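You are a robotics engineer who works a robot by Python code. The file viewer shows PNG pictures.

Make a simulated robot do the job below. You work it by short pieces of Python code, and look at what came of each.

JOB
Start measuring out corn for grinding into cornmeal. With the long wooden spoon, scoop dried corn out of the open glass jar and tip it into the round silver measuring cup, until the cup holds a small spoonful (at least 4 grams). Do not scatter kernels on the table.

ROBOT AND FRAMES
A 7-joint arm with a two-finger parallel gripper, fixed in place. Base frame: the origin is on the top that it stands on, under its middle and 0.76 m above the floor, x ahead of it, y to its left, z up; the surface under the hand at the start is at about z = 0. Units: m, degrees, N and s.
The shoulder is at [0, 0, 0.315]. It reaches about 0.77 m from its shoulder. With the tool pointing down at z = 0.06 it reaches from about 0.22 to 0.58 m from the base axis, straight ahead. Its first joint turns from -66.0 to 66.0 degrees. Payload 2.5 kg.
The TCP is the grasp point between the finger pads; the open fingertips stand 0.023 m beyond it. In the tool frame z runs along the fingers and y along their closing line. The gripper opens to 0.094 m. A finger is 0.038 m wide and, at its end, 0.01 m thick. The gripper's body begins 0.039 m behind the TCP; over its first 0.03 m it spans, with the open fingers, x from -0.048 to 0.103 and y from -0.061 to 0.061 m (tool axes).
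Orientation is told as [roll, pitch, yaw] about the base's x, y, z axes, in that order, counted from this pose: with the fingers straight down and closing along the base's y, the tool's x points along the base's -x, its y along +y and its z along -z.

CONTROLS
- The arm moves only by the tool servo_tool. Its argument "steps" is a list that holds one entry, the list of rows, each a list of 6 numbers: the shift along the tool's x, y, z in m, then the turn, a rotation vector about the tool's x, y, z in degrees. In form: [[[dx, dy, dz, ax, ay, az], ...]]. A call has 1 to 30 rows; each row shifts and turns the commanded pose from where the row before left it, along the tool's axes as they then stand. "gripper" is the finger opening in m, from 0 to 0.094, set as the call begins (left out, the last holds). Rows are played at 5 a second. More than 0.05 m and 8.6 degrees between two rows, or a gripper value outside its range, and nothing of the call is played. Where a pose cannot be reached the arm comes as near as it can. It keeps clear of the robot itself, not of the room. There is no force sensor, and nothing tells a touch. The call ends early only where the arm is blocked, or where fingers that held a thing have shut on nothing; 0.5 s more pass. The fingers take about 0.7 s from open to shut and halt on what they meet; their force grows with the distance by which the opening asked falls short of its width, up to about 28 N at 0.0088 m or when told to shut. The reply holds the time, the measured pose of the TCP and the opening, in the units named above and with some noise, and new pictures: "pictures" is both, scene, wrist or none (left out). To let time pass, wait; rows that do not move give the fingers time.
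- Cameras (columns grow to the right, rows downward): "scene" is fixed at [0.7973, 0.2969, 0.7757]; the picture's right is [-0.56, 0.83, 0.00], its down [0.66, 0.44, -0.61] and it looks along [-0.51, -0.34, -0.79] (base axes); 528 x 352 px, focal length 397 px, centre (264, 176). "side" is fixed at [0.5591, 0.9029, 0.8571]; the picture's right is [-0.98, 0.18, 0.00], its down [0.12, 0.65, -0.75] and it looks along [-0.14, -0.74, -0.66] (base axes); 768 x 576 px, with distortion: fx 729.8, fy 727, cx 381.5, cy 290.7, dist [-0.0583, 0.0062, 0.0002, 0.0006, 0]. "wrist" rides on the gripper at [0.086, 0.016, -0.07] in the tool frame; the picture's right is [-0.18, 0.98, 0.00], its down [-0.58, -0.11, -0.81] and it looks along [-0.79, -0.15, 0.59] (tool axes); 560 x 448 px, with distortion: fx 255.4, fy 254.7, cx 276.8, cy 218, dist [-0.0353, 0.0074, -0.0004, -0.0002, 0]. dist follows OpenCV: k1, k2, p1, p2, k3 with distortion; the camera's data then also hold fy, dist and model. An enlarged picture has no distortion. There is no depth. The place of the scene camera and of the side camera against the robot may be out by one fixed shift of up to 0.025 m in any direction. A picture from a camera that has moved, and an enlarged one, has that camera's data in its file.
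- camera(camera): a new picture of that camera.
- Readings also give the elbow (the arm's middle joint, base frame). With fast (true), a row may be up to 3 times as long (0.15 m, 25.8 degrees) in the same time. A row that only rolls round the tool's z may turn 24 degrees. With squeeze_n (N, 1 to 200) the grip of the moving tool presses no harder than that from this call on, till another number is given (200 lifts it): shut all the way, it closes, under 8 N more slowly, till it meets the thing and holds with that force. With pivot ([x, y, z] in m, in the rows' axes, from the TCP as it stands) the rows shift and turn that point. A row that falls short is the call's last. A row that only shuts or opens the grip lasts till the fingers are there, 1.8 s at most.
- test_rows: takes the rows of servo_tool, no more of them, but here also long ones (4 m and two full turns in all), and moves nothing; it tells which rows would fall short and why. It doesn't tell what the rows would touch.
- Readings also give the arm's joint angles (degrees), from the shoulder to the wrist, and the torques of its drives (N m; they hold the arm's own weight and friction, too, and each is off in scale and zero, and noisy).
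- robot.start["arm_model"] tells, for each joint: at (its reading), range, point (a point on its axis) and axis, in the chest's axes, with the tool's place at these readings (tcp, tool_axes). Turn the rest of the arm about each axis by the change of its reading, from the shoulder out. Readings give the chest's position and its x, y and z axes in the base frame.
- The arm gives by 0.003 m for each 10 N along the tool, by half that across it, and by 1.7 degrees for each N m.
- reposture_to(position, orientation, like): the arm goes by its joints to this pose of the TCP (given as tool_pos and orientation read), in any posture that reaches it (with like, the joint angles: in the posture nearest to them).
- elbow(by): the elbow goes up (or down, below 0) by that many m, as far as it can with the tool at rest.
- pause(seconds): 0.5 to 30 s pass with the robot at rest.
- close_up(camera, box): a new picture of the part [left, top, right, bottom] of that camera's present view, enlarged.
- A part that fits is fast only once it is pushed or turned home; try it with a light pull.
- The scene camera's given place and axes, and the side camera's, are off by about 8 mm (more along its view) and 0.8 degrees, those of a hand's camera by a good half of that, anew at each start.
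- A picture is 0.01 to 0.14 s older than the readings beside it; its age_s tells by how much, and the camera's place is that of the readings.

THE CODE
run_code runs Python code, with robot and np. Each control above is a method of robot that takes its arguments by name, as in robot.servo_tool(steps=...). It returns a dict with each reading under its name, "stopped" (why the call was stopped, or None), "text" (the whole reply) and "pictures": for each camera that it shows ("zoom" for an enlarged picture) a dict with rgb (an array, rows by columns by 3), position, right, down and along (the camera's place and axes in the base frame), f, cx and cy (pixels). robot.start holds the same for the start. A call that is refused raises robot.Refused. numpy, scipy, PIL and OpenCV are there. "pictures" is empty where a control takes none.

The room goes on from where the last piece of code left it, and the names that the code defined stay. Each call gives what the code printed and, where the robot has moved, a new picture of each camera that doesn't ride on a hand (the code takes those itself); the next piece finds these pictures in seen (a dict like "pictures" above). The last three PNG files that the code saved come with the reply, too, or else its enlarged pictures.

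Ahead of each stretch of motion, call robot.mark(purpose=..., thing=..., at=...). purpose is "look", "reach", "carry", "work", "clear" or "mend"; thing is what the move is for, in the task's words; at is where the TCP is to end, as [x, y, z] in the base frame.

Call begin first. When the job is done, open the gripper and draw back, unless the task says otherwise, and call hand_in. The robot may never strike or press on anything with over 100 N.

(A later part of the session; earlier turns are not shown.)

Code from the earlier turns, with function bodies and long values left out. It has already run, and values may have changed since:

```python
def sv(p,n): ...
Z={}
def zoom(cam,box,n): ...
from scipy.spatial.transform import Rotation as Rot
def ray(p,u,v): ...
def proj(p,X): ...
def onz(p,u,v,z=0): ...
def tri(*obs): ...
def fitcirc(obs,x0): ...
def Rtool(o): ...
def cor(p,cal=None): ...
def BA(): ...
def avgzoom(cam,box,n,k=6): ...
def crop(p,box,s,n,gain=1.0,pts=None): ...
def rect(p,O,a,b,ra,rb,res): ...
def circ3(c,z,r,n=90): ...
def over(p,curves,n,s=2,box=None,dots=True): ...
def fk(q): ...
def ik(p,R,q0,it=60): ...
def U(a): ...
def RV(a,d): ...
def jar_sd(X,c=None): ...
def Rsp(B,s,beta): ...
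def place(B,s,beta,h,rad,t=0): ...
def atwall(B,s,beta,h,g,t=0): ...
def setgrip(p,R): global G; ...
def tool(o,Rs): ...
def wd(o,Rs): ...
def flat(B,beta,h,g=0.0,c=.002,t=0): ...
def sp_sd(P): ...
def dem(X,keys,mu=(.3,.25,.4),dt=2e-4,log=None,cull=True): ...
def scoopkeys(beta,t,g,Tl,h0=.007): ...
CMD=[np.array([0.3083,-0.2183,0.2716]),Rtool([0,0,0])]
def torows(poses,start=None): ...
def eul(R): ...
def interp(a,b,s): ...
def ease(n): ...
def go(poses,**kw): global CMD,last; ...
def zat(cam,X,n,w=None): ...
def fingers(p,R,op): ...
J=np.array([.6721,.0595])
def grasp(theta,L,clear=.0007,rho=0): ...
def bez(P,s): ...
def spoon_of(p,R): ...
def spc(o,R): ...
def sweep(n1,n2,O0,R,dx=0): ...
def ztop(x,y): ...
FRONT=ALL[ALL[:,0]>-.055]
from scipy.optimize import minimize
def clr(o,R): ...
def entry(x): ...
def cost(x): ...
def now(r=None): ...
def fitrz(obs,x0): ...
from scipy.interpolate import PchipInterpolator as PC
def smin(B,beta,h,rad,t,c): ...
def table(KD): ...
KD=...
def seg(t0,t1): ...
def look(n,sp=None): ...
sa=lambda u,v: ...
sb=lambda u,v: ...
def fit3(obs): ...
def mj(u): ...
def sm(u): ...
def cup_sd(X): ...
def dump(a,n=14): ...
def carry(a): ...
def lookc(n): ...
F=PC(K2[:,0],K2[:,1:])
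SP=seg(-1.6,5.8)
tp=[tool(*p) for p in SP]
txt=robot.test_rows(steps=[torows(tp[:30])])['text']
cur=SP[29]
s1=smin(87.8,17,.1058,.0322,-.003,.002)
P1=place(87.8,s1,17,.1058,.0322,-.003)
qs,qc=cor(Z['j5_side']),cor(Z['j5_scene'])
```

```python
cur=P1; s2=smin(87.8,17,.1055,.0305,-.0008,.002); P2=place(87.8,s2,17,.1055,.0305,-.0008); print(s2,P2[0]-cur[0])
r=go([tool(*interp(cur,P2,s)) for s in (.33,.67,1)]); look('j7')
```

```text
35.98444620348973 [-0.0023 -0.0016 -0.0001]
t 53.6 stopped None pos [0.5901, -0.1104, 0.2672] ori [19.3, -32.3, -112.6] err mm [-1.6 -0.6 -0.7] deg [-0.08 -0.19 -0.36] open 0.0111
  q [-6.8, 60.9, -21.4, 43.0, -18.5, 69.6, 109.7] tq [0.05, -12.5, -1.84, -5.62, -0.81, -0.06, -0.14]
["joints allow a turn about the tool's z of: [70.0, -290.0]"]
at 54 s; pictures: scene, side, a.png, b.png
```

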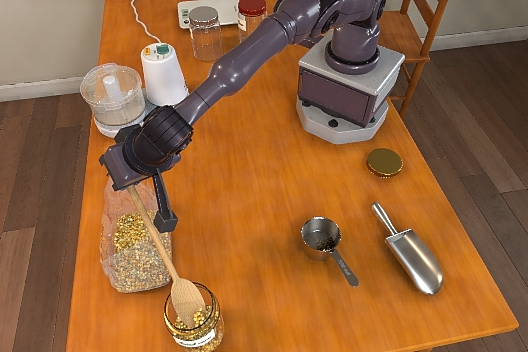

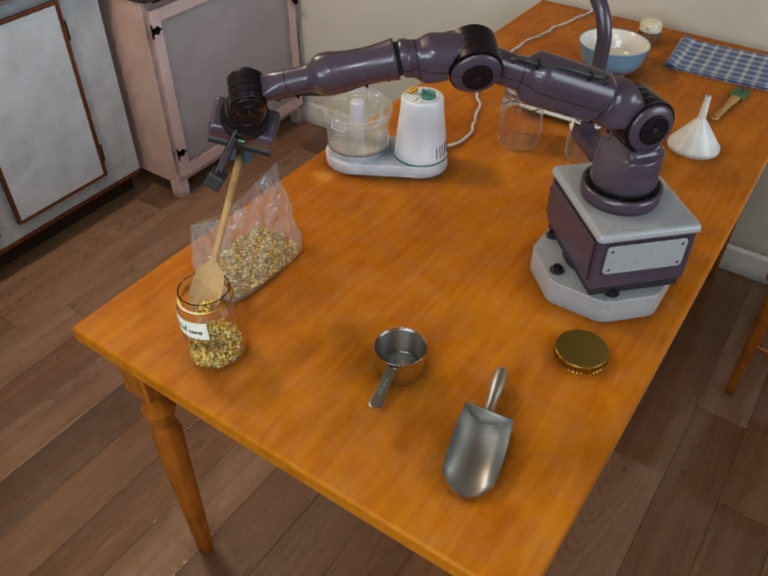

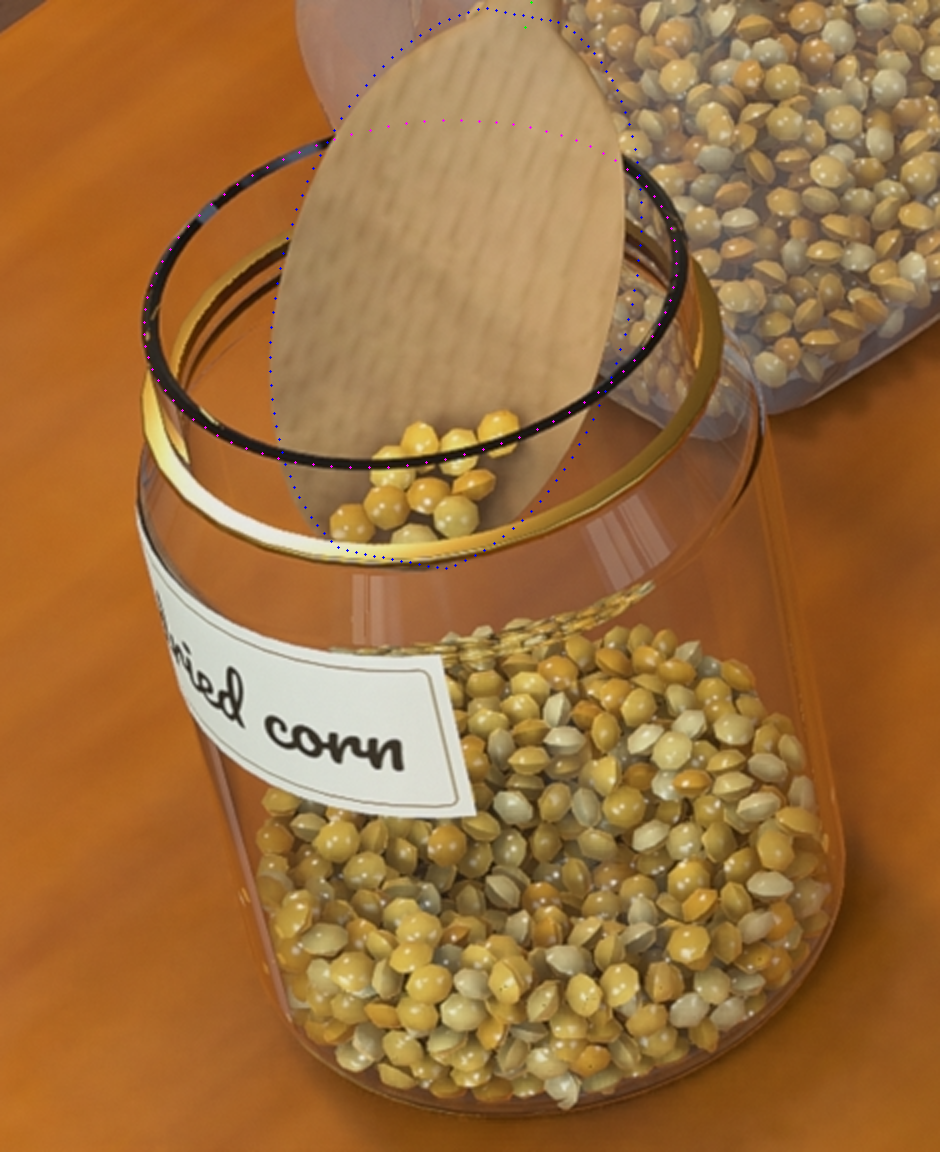

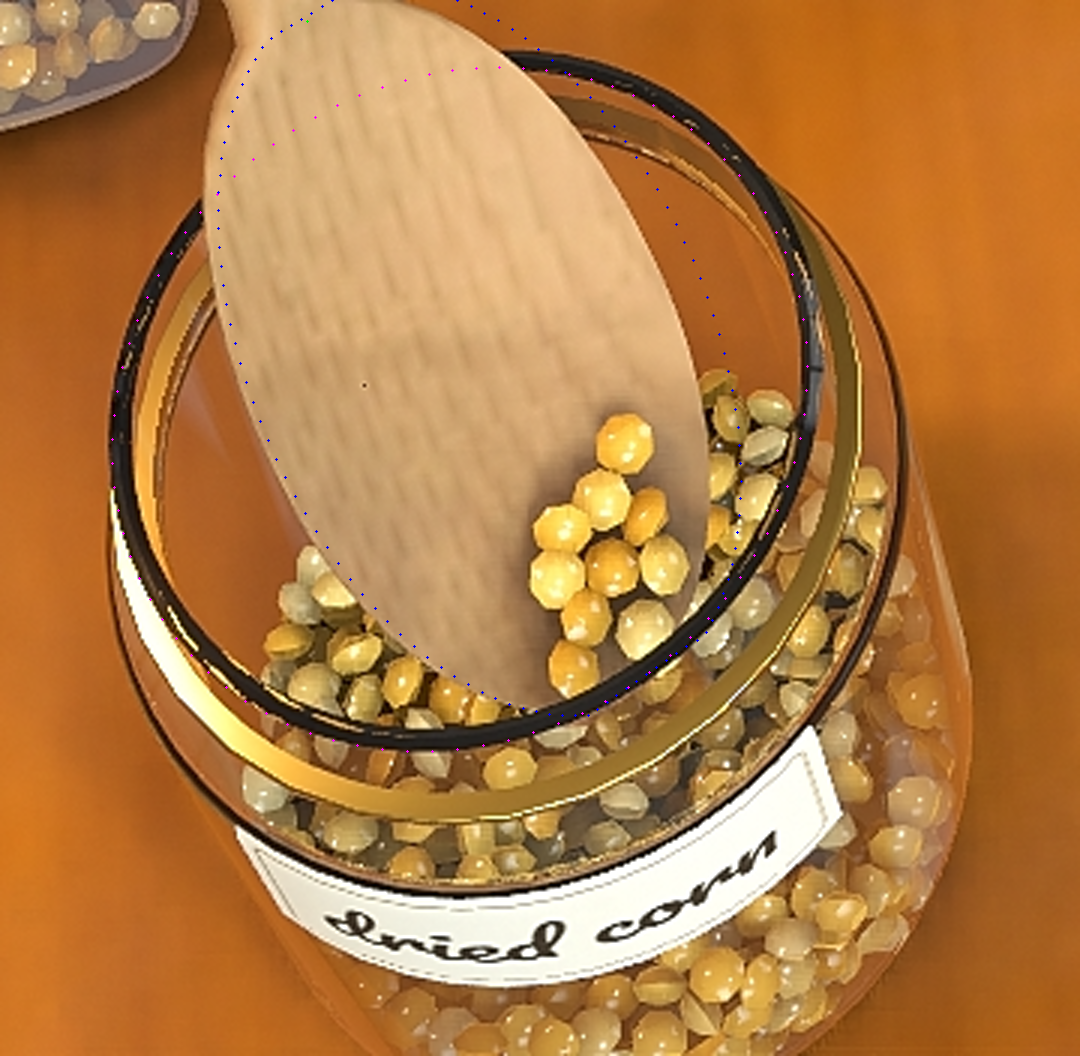

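```python
qs,qc=cor(Z['j7_side']),cor(Z['j7_scene'])
f=fit3([(qs,[sa(*p) for p in[(150,320),(681,265),(370,464),(250,445),(520,435),(640,359),(200,215),(320,144),(640,171),(190,409)]]),(qc,[sb(*p) for p in[(122,430),(810,320),(540,61),(420,739),(220,663),(650,666),(680,111),(175,241),(760,537),(150,560)]])]); print(f)
Jold=J.copy(); J=Jold+np.array([-.0010,.0000])
KD3=KD[:12]+[(5.0,87.5,17,.1097,.0335,-.003,.0028)]
K3=table(KD3)
dn=table([(-1.4,92,16,.088,.026,-.001,.006),(-1.0,98,14.5,.068,.018,-.001,.007),(-.5,105,12,.047,.008,-.002,.009)])
K3[0,5]=.005
K3=np.vstack([[-2.0,87.8,s2,17,.1055,.0305,-.0018],[-1.8,88.5,s2+3,16.8,.102,.030,-.0015],dn,K3]); print(K3)
F=PC(K3[:,0],K3[:,1:]); SP=seg(-2.0,5.0); tp=[tool(*p) for p in SP]; rows=np.array(torows(tp))
print(np.round([clr(*p)*1e3 for p in SP],1)); print(np.round([wd(*p) for p in SP],3)); print(np.linalg.norm(rows[:,:3],axis=1).max(),np.linalg.norm(rows[:,3:],axis=1).round(1),len(tp))
print(robot.test_rows(steps=[rows[:30].tolist()])['text'])
```

```text
(array([-1.0864,  0.0315,  0.4583]), array([-0.0814, -0.0766]), np.float64(0.0007541058866329109))
[[ -2.      87.8     35.9844  17.       0.1055   0.0305  -0.0018]
 [ -1.8     88.5     38.9844  16.8      0.102    0.03    -0.0015]
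 [ -1.4     92.          nan  16.       0.088    0.026   -0.001 ]
 [ -1.      98.          nan  14.5      0.068    0.018   -0.001 ]
 [ -0.5    105.      78.4254  12.       0.047    0.008   -0.002 ]
 [  0.     109.      82.1969  10.3      0.03     0.005   -0.003 ]
 [  0.4    109.      80.954   10.3      0.014    0.008   -0.003 ]
 [  0.8    108.5     77.0016  10.5      0.009    0.018   -0.002 ]
 [  1.2    107.5     72.3419  11.       0.009    0.028   -0.002 ]
 [  1.6    106.5     68.5724  11.4      0.01     0.037   -0.002 ]
 [  2.     105.      66.353   12.2      0.016    0.0403  -0.002 ]
 [  2.4    101.5     62.397   13.9      0.033    0.0412  -0.0025]
 [  2.8     96.5     55.5838  15.5      0.054    0.0413  -0.0035]
 [  3.2     92.5     47.1628  16.6      0.074    0.0415  -0.004 ]
 [  3.6     90.      38.9832  17.       0.09     0.0415  -0.004 ]
 [  4.      88.5     33.1037  17.       0.101    0.0395  -0.004 ]
 [  4.4     87.5     26.7023  17.       0.111    0.0358  -0.004 ]
 [  5.      87.5     28.9486  17.       0.1097   0.0335  -0.003 ]]
Traceback (most recent call last):
  File "code47", line 10, in <module>
    F=PC(K3[:,0],K3[:,1:]); SP=seg(-2.0,5.0); tp=[tool(*p) for p in SP]; rows=np.array(torows(tp))
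ValueError: `y` must contain only finite values.
at 54 s; pictures: none, as the robot has not moved
```

```python
KT=table(KD3); KT[0,5]=.005; k0=np.array([-2.0,87.8,s2,17,.1055,.0305,-.0018])
def build(x):
    x=x.reshape(3,5); rows=[[T,*v[:3],h,v[3]/1e3,v[4]/1e3] for (T,h),v in zip(((-1.6,.096),(-1.1,.074),(-.55,.052)),x)]
    return np.vstack([k0,rows,KT])
def cost(x):
    Kx=build(x); Fx=PC(Kx[:,0],Kx[:,1:]); P=[place(*Fx(t)) for t in np.arange(-2.0,.21,.2)]
    c=np.array([clr(*p) for p in P[1:]])*1e3; d=np.array([wd(*p) for p in P])*1e3
    w=np.array([np.zeros(3)]+[Rot.from_matrix(a[1].T@b[1]).as_rotvec(degrees=True) for a,b in zip(P[:-1],P[1:])])
    return np.sum(np.exp(-(c-5)/1.5))+np.sum(np.maximum(d-590,0)**2)+.05*np.sum(np.diff(w,axis=0)**2)+.01*np.sum(w**2)
rs=minimize(cost,np.ravel([[90,43,16.5,30,-3],[97,58,14.5,26,-3],[105,73,12,15,-3]]),method='L-BFGS-B',options=dict(eps=1e-2,maxiter=60))
K3=build(rs.x); print(K3[:5]); F=PC(K3[:,0],K3[:,1:]); SP=seg(-2.0,5.0); tp=[tool(*p) for p in SP]; rows=np.array(torows(tp))
print(np.round([clr(*p)*1e3 for p in SP],1)); print(np.round([wd(*p) for p in SP],3)); print(np.linalg.norm(rows[:,:3],axis=1).max(),np.linalg.norm(rows[:,3:],axis=1).round(1),len(tp))
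print(robot.test_rows(steps=[rows[:30].tolist()])['text'])
```

```text
[[ -2.      87.8     35.9844  17.       0.1055   0.0305  -0.0018]
 [ -1.6     91.0236  44.1041  17.0558   0.096    0.0293  -0.0073]
 [ -1.1     97.8085  58.0168  16.5744   0.074    0.0273  -0.0073]
 [ -0.55   104.7359  72.9352  13.531    0.052    0.0156  -0.0074]
 [  0.     109.      82.1969  10.3      0.03     0.005   -0.003 ]]
[ 5.8  6.4  7.7  9.2 10.5 11.3 12.6 13.7 13.6 12.5 10.5  9.   7.9  7.   6.1  5.   4.5  4.   2.5  1.5  1.   0.7  0.7  0.7  0.7  0.8  1.1  1.2  1.8  1.7  0.8  1.3  2.3  2.8  2.8]
[0.585 0.589 0.59  0.59  0.589 0.589 0.59  0.59  0.589 0.588 0.588 0.588 0.588 0.588 0.588 0.588 0.589 0.589 0.589 0.589 0.588 0.588 0.589 0.589 0.588 0.586 0.584 0.583 0.582 0.581 0.58  0.58  0.579
 0.579 0.579]
0.01954093983997452 [4.  4.7 5.8 6.6 6.4 6.7 6.1 5.2 4.9 2.2 0.4 0.9 1.7 2.3 2.4 2.4 2.1 1.8 1.4 1.6 2.6 3.4 4.3 4.8 4.9 4.8 4.6 4.1 3.1 2.9 4.  2.5 0.1 0.6 1.6] 35
every row is in reach
at 54 s; pictures: scene, side
```

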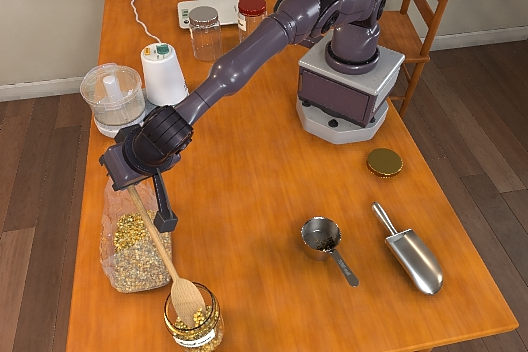

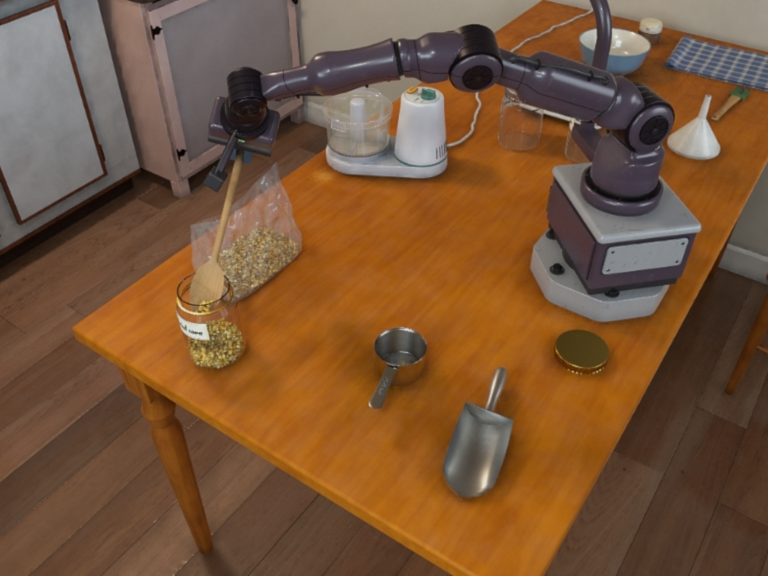

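```python
robot.mark(purpose='mend',thing='scoop dried corn again after most of the spoonful slid back into the jar',at=[float(v) for v in tp[23][0]])
r=go(tp[:24]); look('k1')
```

```text
t 59.5 stopped None pos [0.618, -0.044, 0.2772] ori [27.4, -50.7, -108.0] err mm [ 0.4 -0.6  0.7] deg [ 0.22  0.07 -0.05] open 0.0111
  q [-17.6, 68.6, -29.2, 35.5, -29.6, 71.9, 110.8] tq [-0.7, -12.57, -2.63, -6.45, -1.0, -0.15, 0.07]
["joints allow a turn about the tool's z of: [60.0, -290.0]"]
at 60 s; pictures: scene, side, a.png, b.png
```

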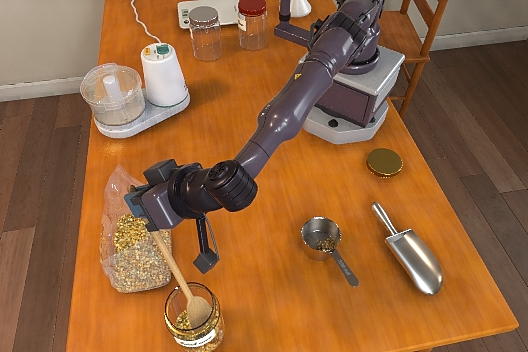

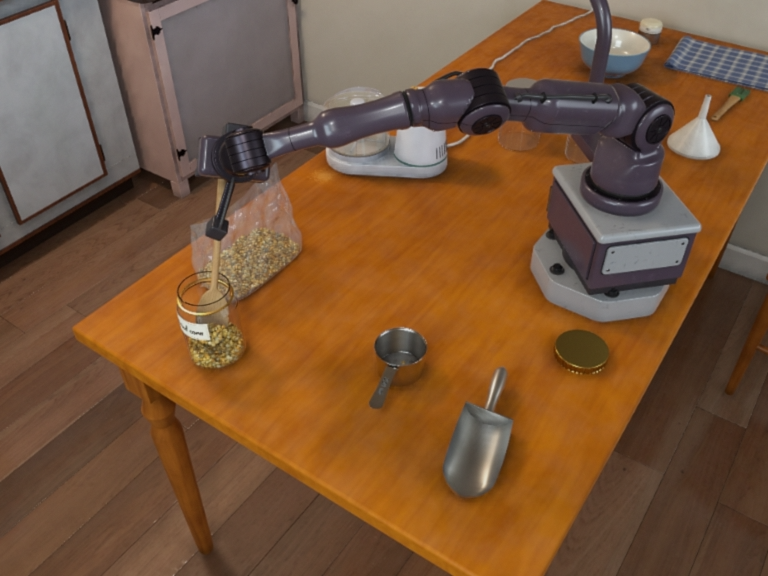

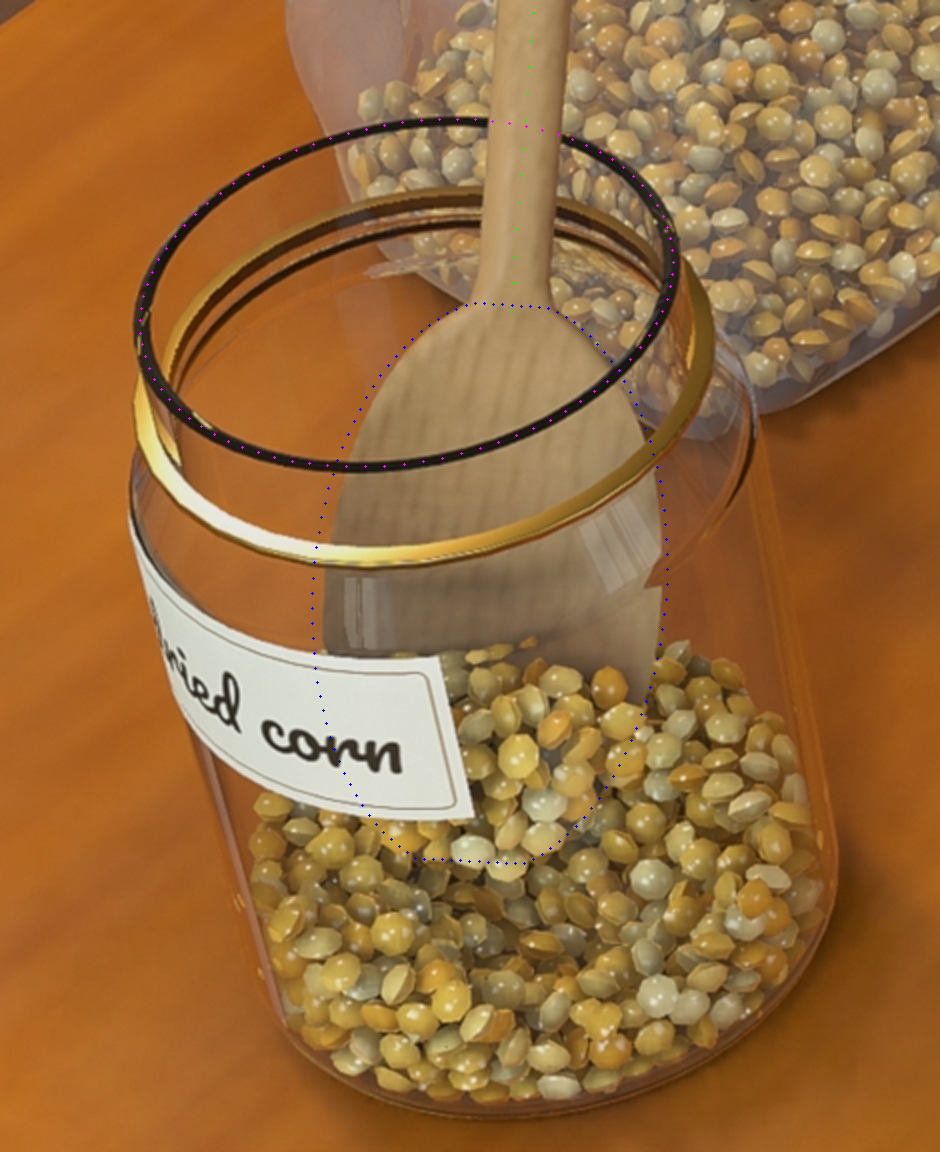

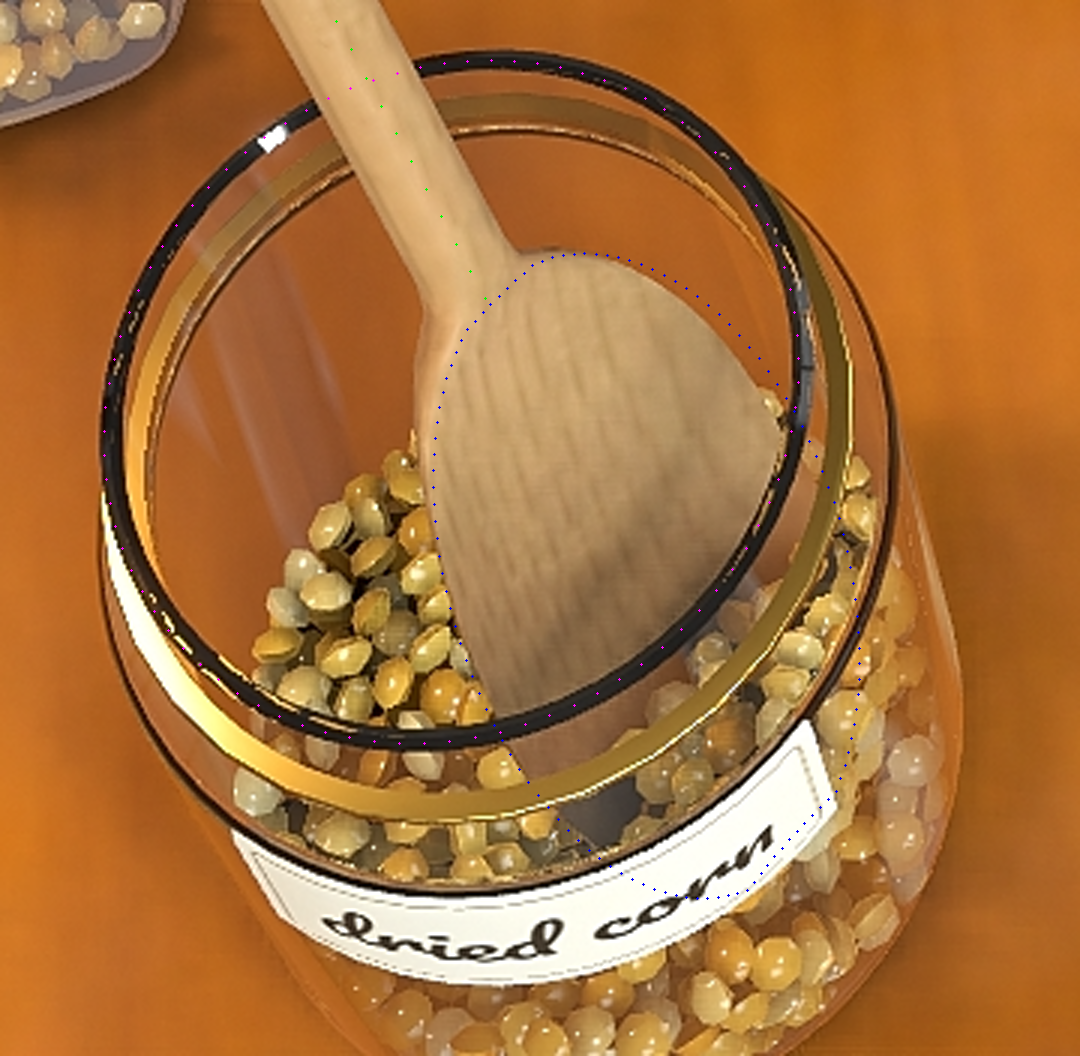

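```python
robot.mark(purpose='work',thing='lift the spoonful of dried corn to the neck of the jar',at=[float(v) for v in tp[31][0]])
r=go(tp[24:32]); look('k2')
```

```text
t 62.0 stopped None pos [0.5909, -0.1272, 0.2387] ori [15.8, -24.2, -110.9] err mm [-1.3  0.5  0.1] deg [-0.69  0.09 -0.03] open 0.0111
  q [-1.5, 61.6, -17.4, 43.6, -12.7, 66.4, 106.0] tq [-0.66, -11.84, -0.38, -6.28, 0.1, -0.47, 0.05]
["joints allow a turn about the tool's z of: [70.0, -290.0]"]
at 63 s; pictures: scene, side, a.png, b.png
```

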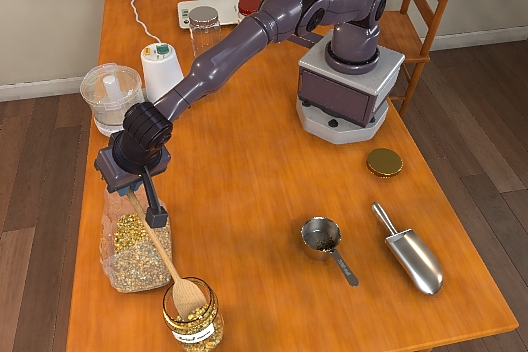

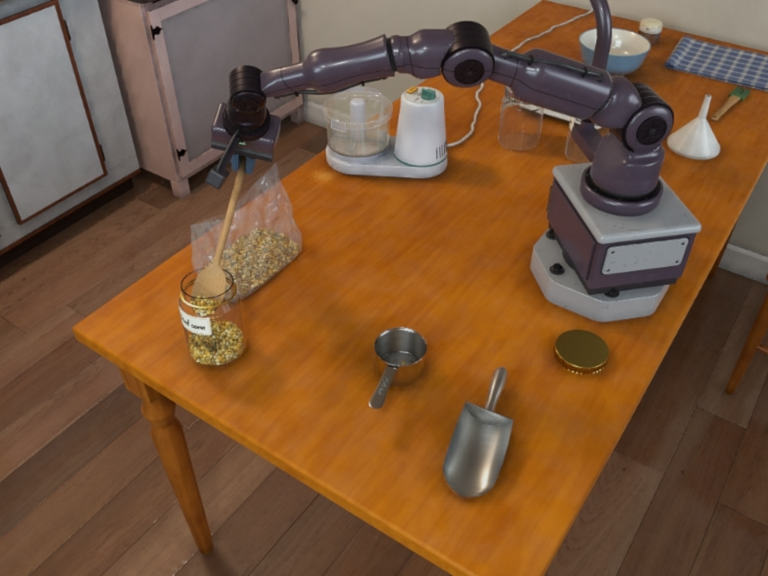

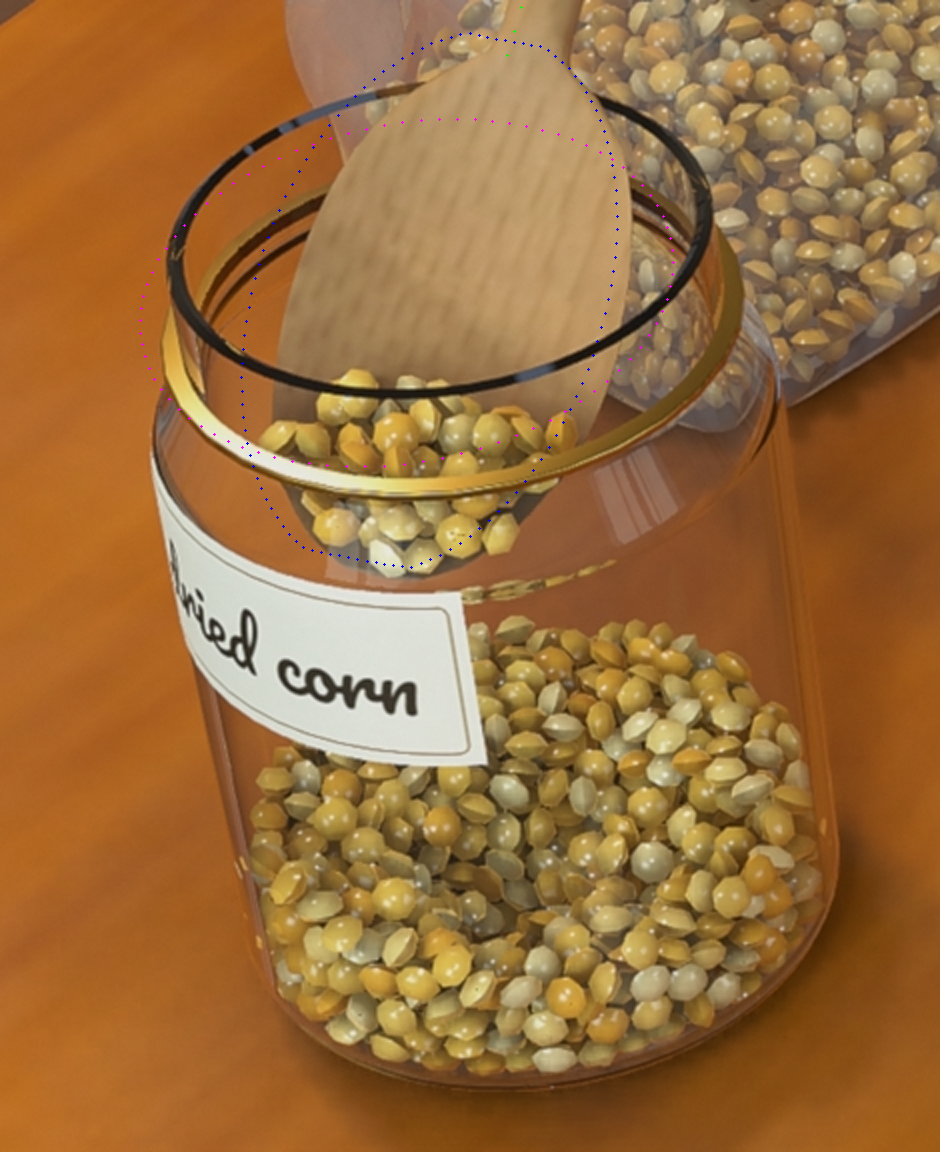

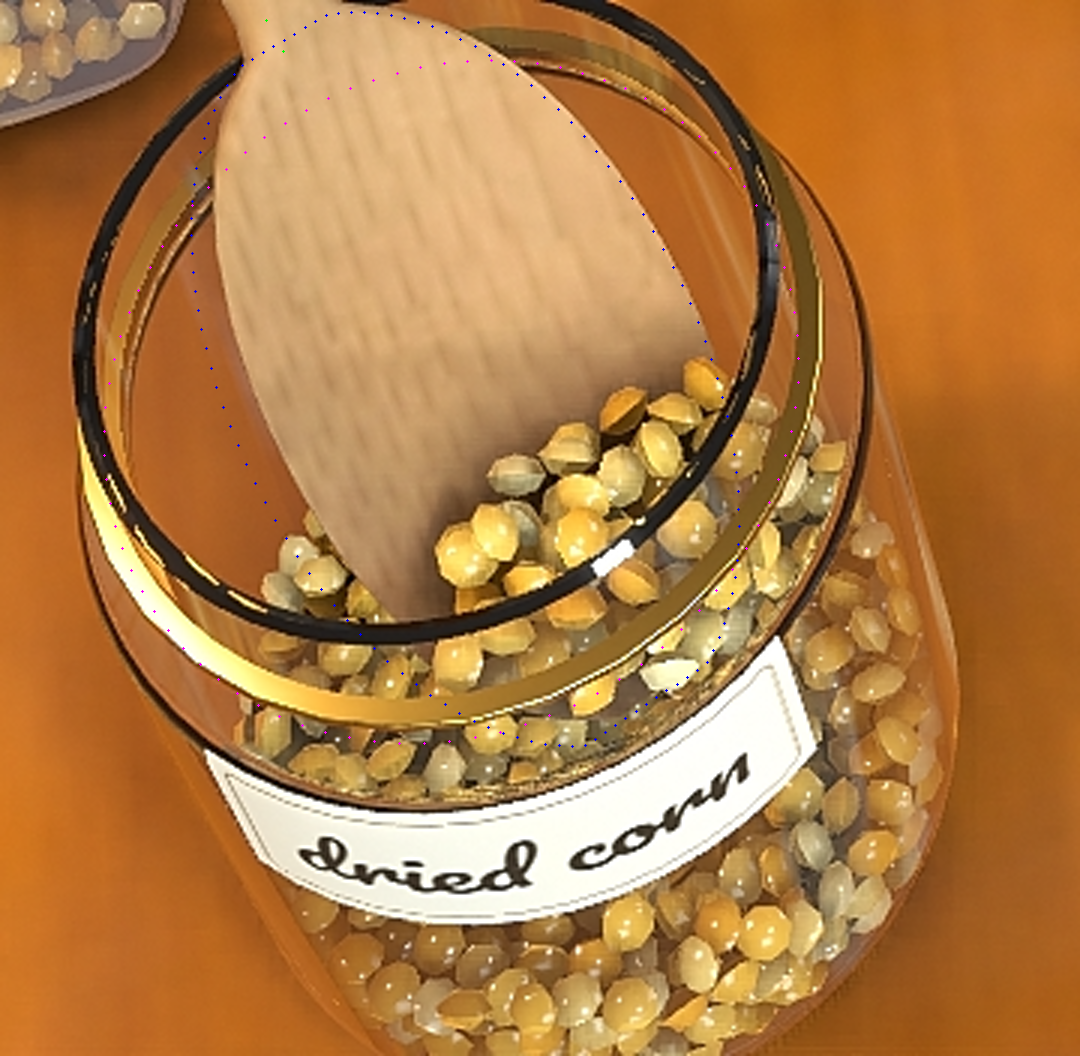

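```python
cur=SP[31]; s1=smin(87.5,17,.1083,.034,-.0035,.0025); P1=place(87.5,s1,17,.1083,.034,-.0035); print(F(4.4),s1,P1[0]-cur[0])
if s1<30:
    robot.mark(purpose='mend',thing='let the glass jar settle, freeing kernels wedged under its shoulder',at=[float(v) for v in tool(*P1)[0]])
    r=go([tool(*interp(cur,P1,s)) for s in (.2,.4,.6,.8,1)],pictures='wrist'); look('k3'); Z['w10']=dict(r['pictures']['wrist'],cam='wrist'); crop(Z['w10'],[130,0,410,280],3,'c.png')
```

```text
[87.5    26.7023 17.      0.111   0.0358 -0.004 ] 29.042117466924715 [-0.0006 -0.0018 -0.0026]
t 64.1 stopped None pos [0.5906, -0.1231, 0.2437] ori [16.7, -25.3, -111.3] err mm [-1.3  1.  -1.3] deg [ 0.33 -0.38 -0.05] open 0.0111
  q [-2.6, 61.5, -18.2, 43.3, -13.4, 67.0, 106.9] tq [-0.44, -12.49, -2.33, -5.2, -0.85, -0.21, 0.0]
["joints allow a turn about the tool's z of: [70.0, -290.0]"]
at 65 s; pictures: scene, side, a.png, b.png, c.png
```

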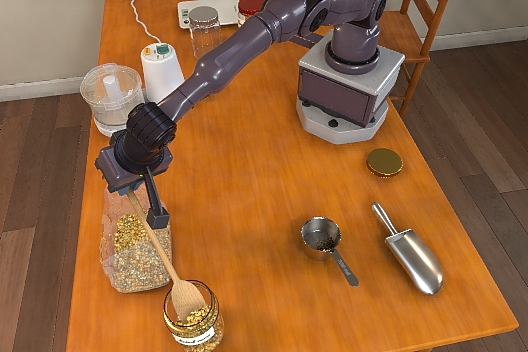

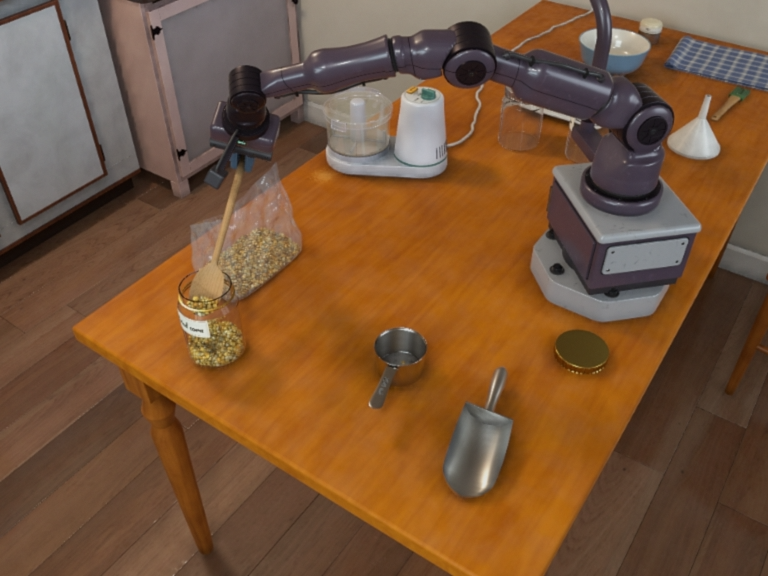

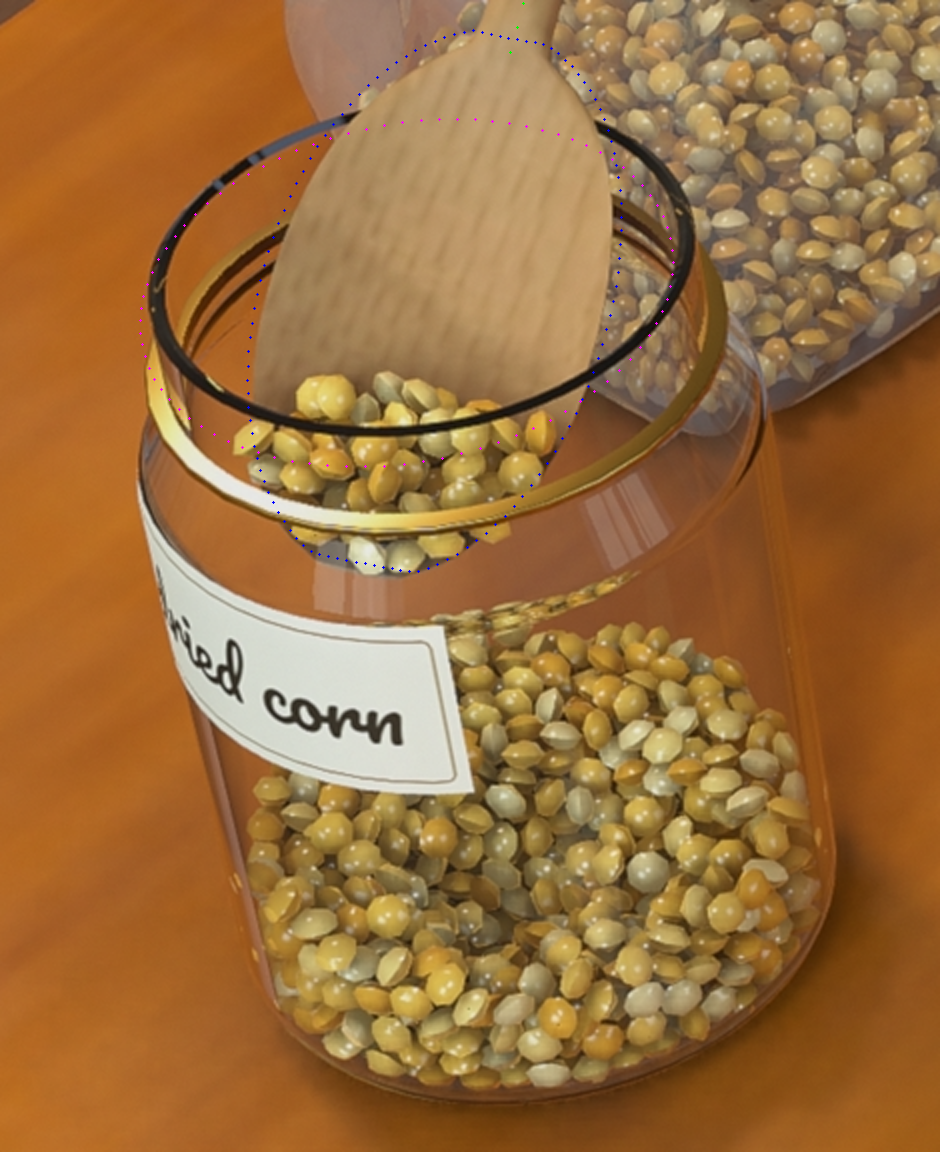

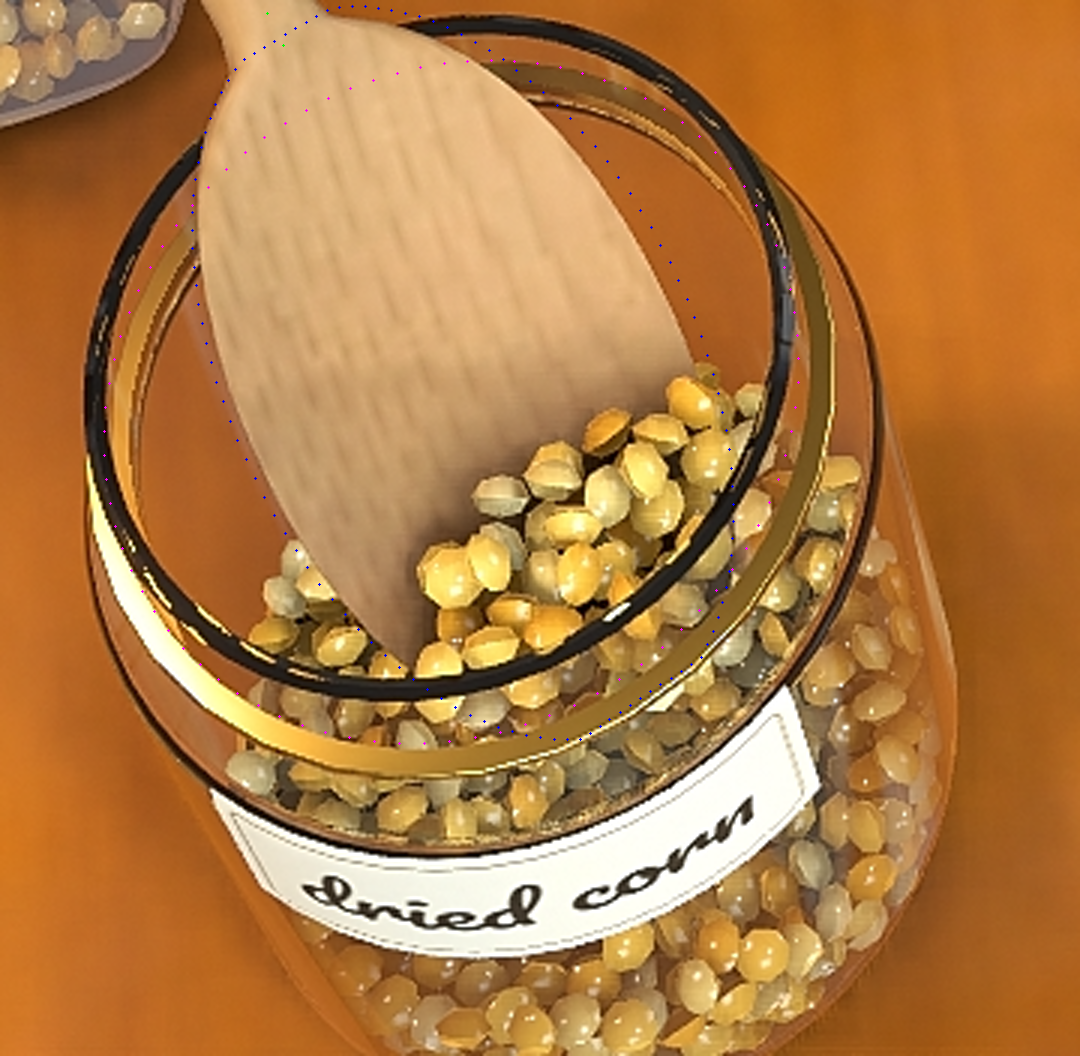

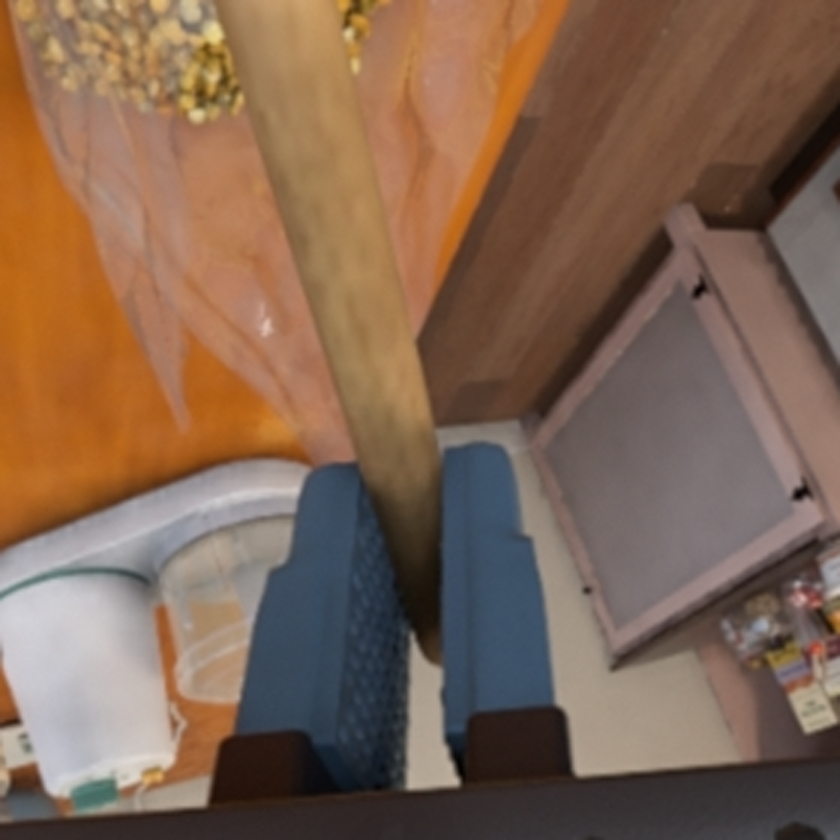

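```python
cur=P1; P2=(cur[0]+np.array([-.0016,-.0023,-.0004]),Rsp(87.5,29.8,17)); print(clr(*P2),jar_sd(FRONT@P2[1].T+P2[0]).min())
r=go([tool(*interp(cur,P2,s)) for s in (.25,.5,.75,1)]); look('k4')
```

```text
0.0009545658308006776 0.0036745730049912856
t 65.4 stopped None pos [0.5889, -0.1243, 0.2462] ori [16.7, -26.1, -111.4] err mm [-1.5  0.3 -1.3] deg [ 0.34 -0.13 -0.15] open 0.0111
  q [-3.0, 61.0, -18.6, 44.1, -13.9, 66.9, 107.1] tq [-0.34, -11.68, -2.06, -5.95, -0.81, -0.06, -0.06]
["joints allow a turn about the tool's z of: [70.0, -290.0]"]
at 66 s; pictures: scene, side, a.png, b.png
```

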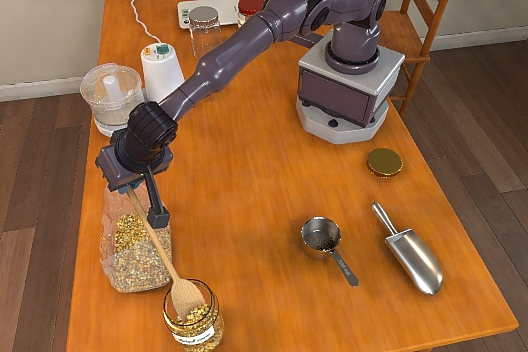

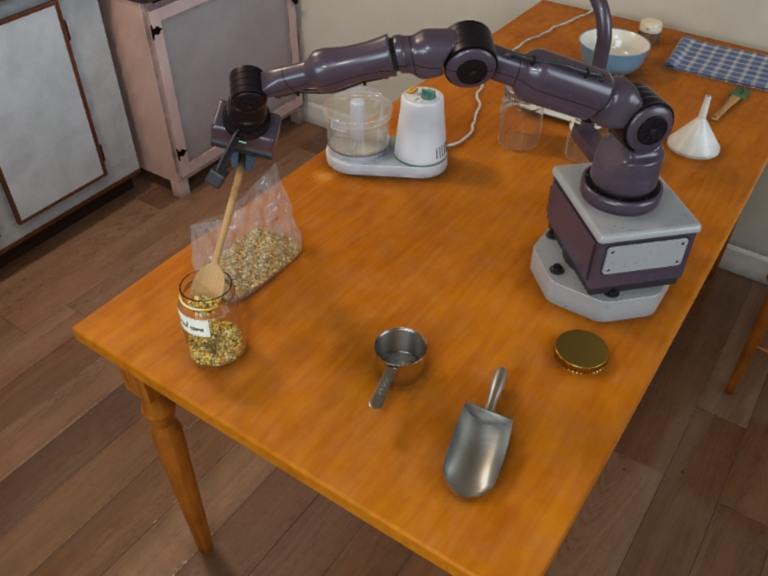

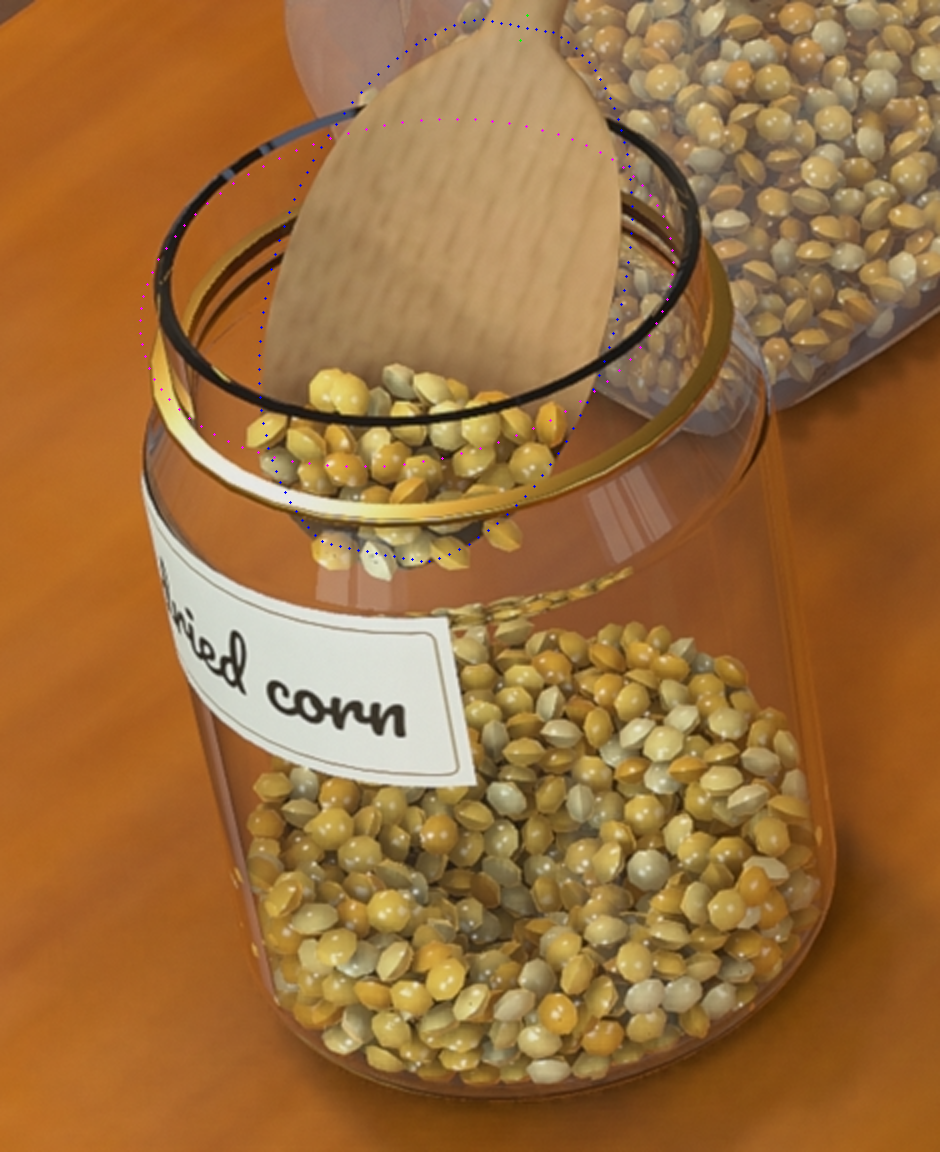

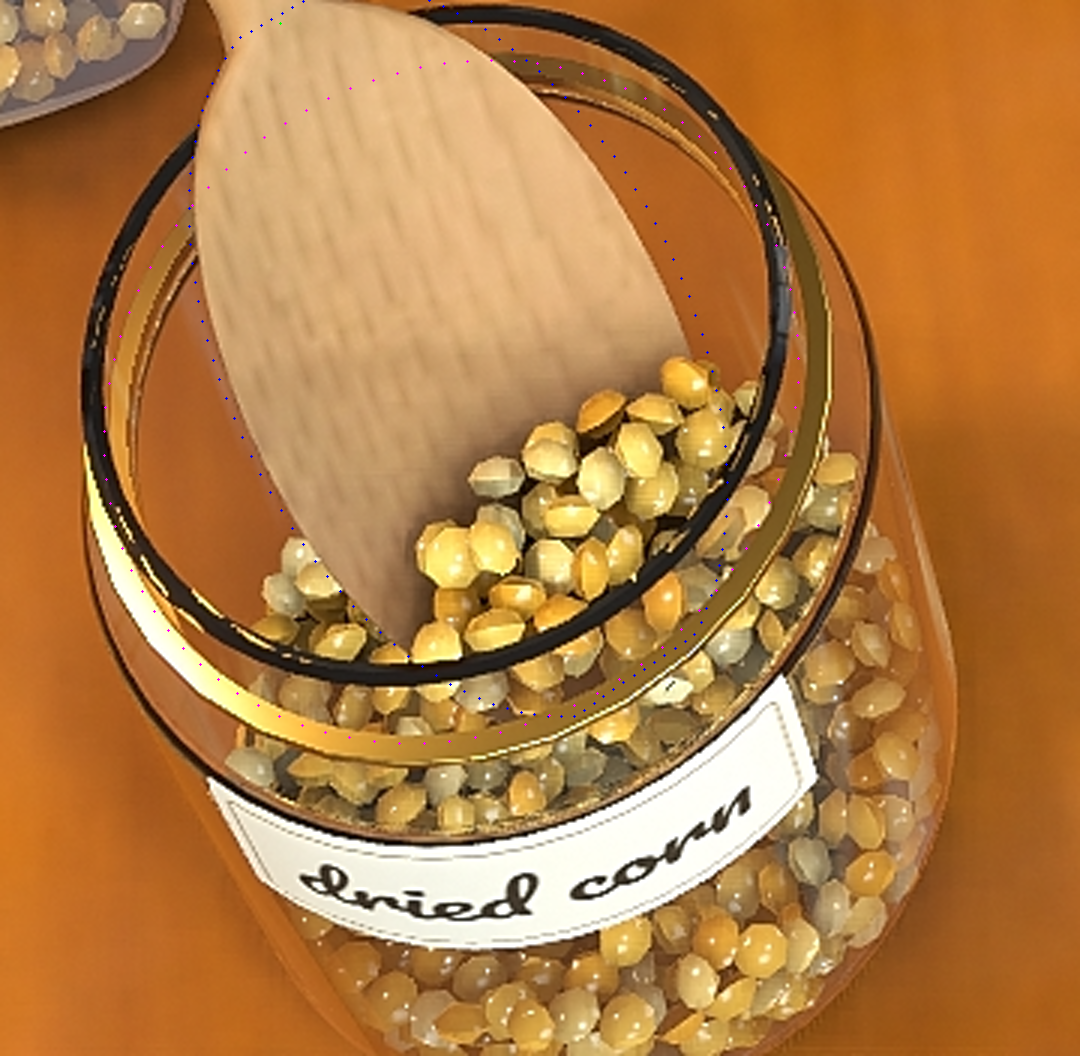

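```python
cur=P2; P3=(cur[0]+np.array([-.0006,-.0018,-.0003]),Rsp(87.5,30.4,17)); print(clr(*P3),jar_sd(FRONT@P3[1].T+P3[0]).min())
r=go([tool(*interp(cur,P3,s)) for s in (.33,.67,1)]); look('k5')
```

```text
6.998068406214673e-05 0.0026654048966477106
t 67.0 stopped None pos [0.5891, -0.1235, 0.2495] ori [17.0, -26.4, -111.5] err mm [-0.7  1.4  0. ] deg [ 0.56 -0.3  -0.11] open 0.0111
  q [-3.3, 60.8, -19.0, 44.2, -14.2, 66.9, 107.3] tq [0.26, -12.02, -2.07, -5.18, -0.84, -0.22, -0.07]
["joints allow a turn about the tool's z of: [70.0, -290.0]"]
at 68 s; pictures: scene, side, a.png, b.png
```

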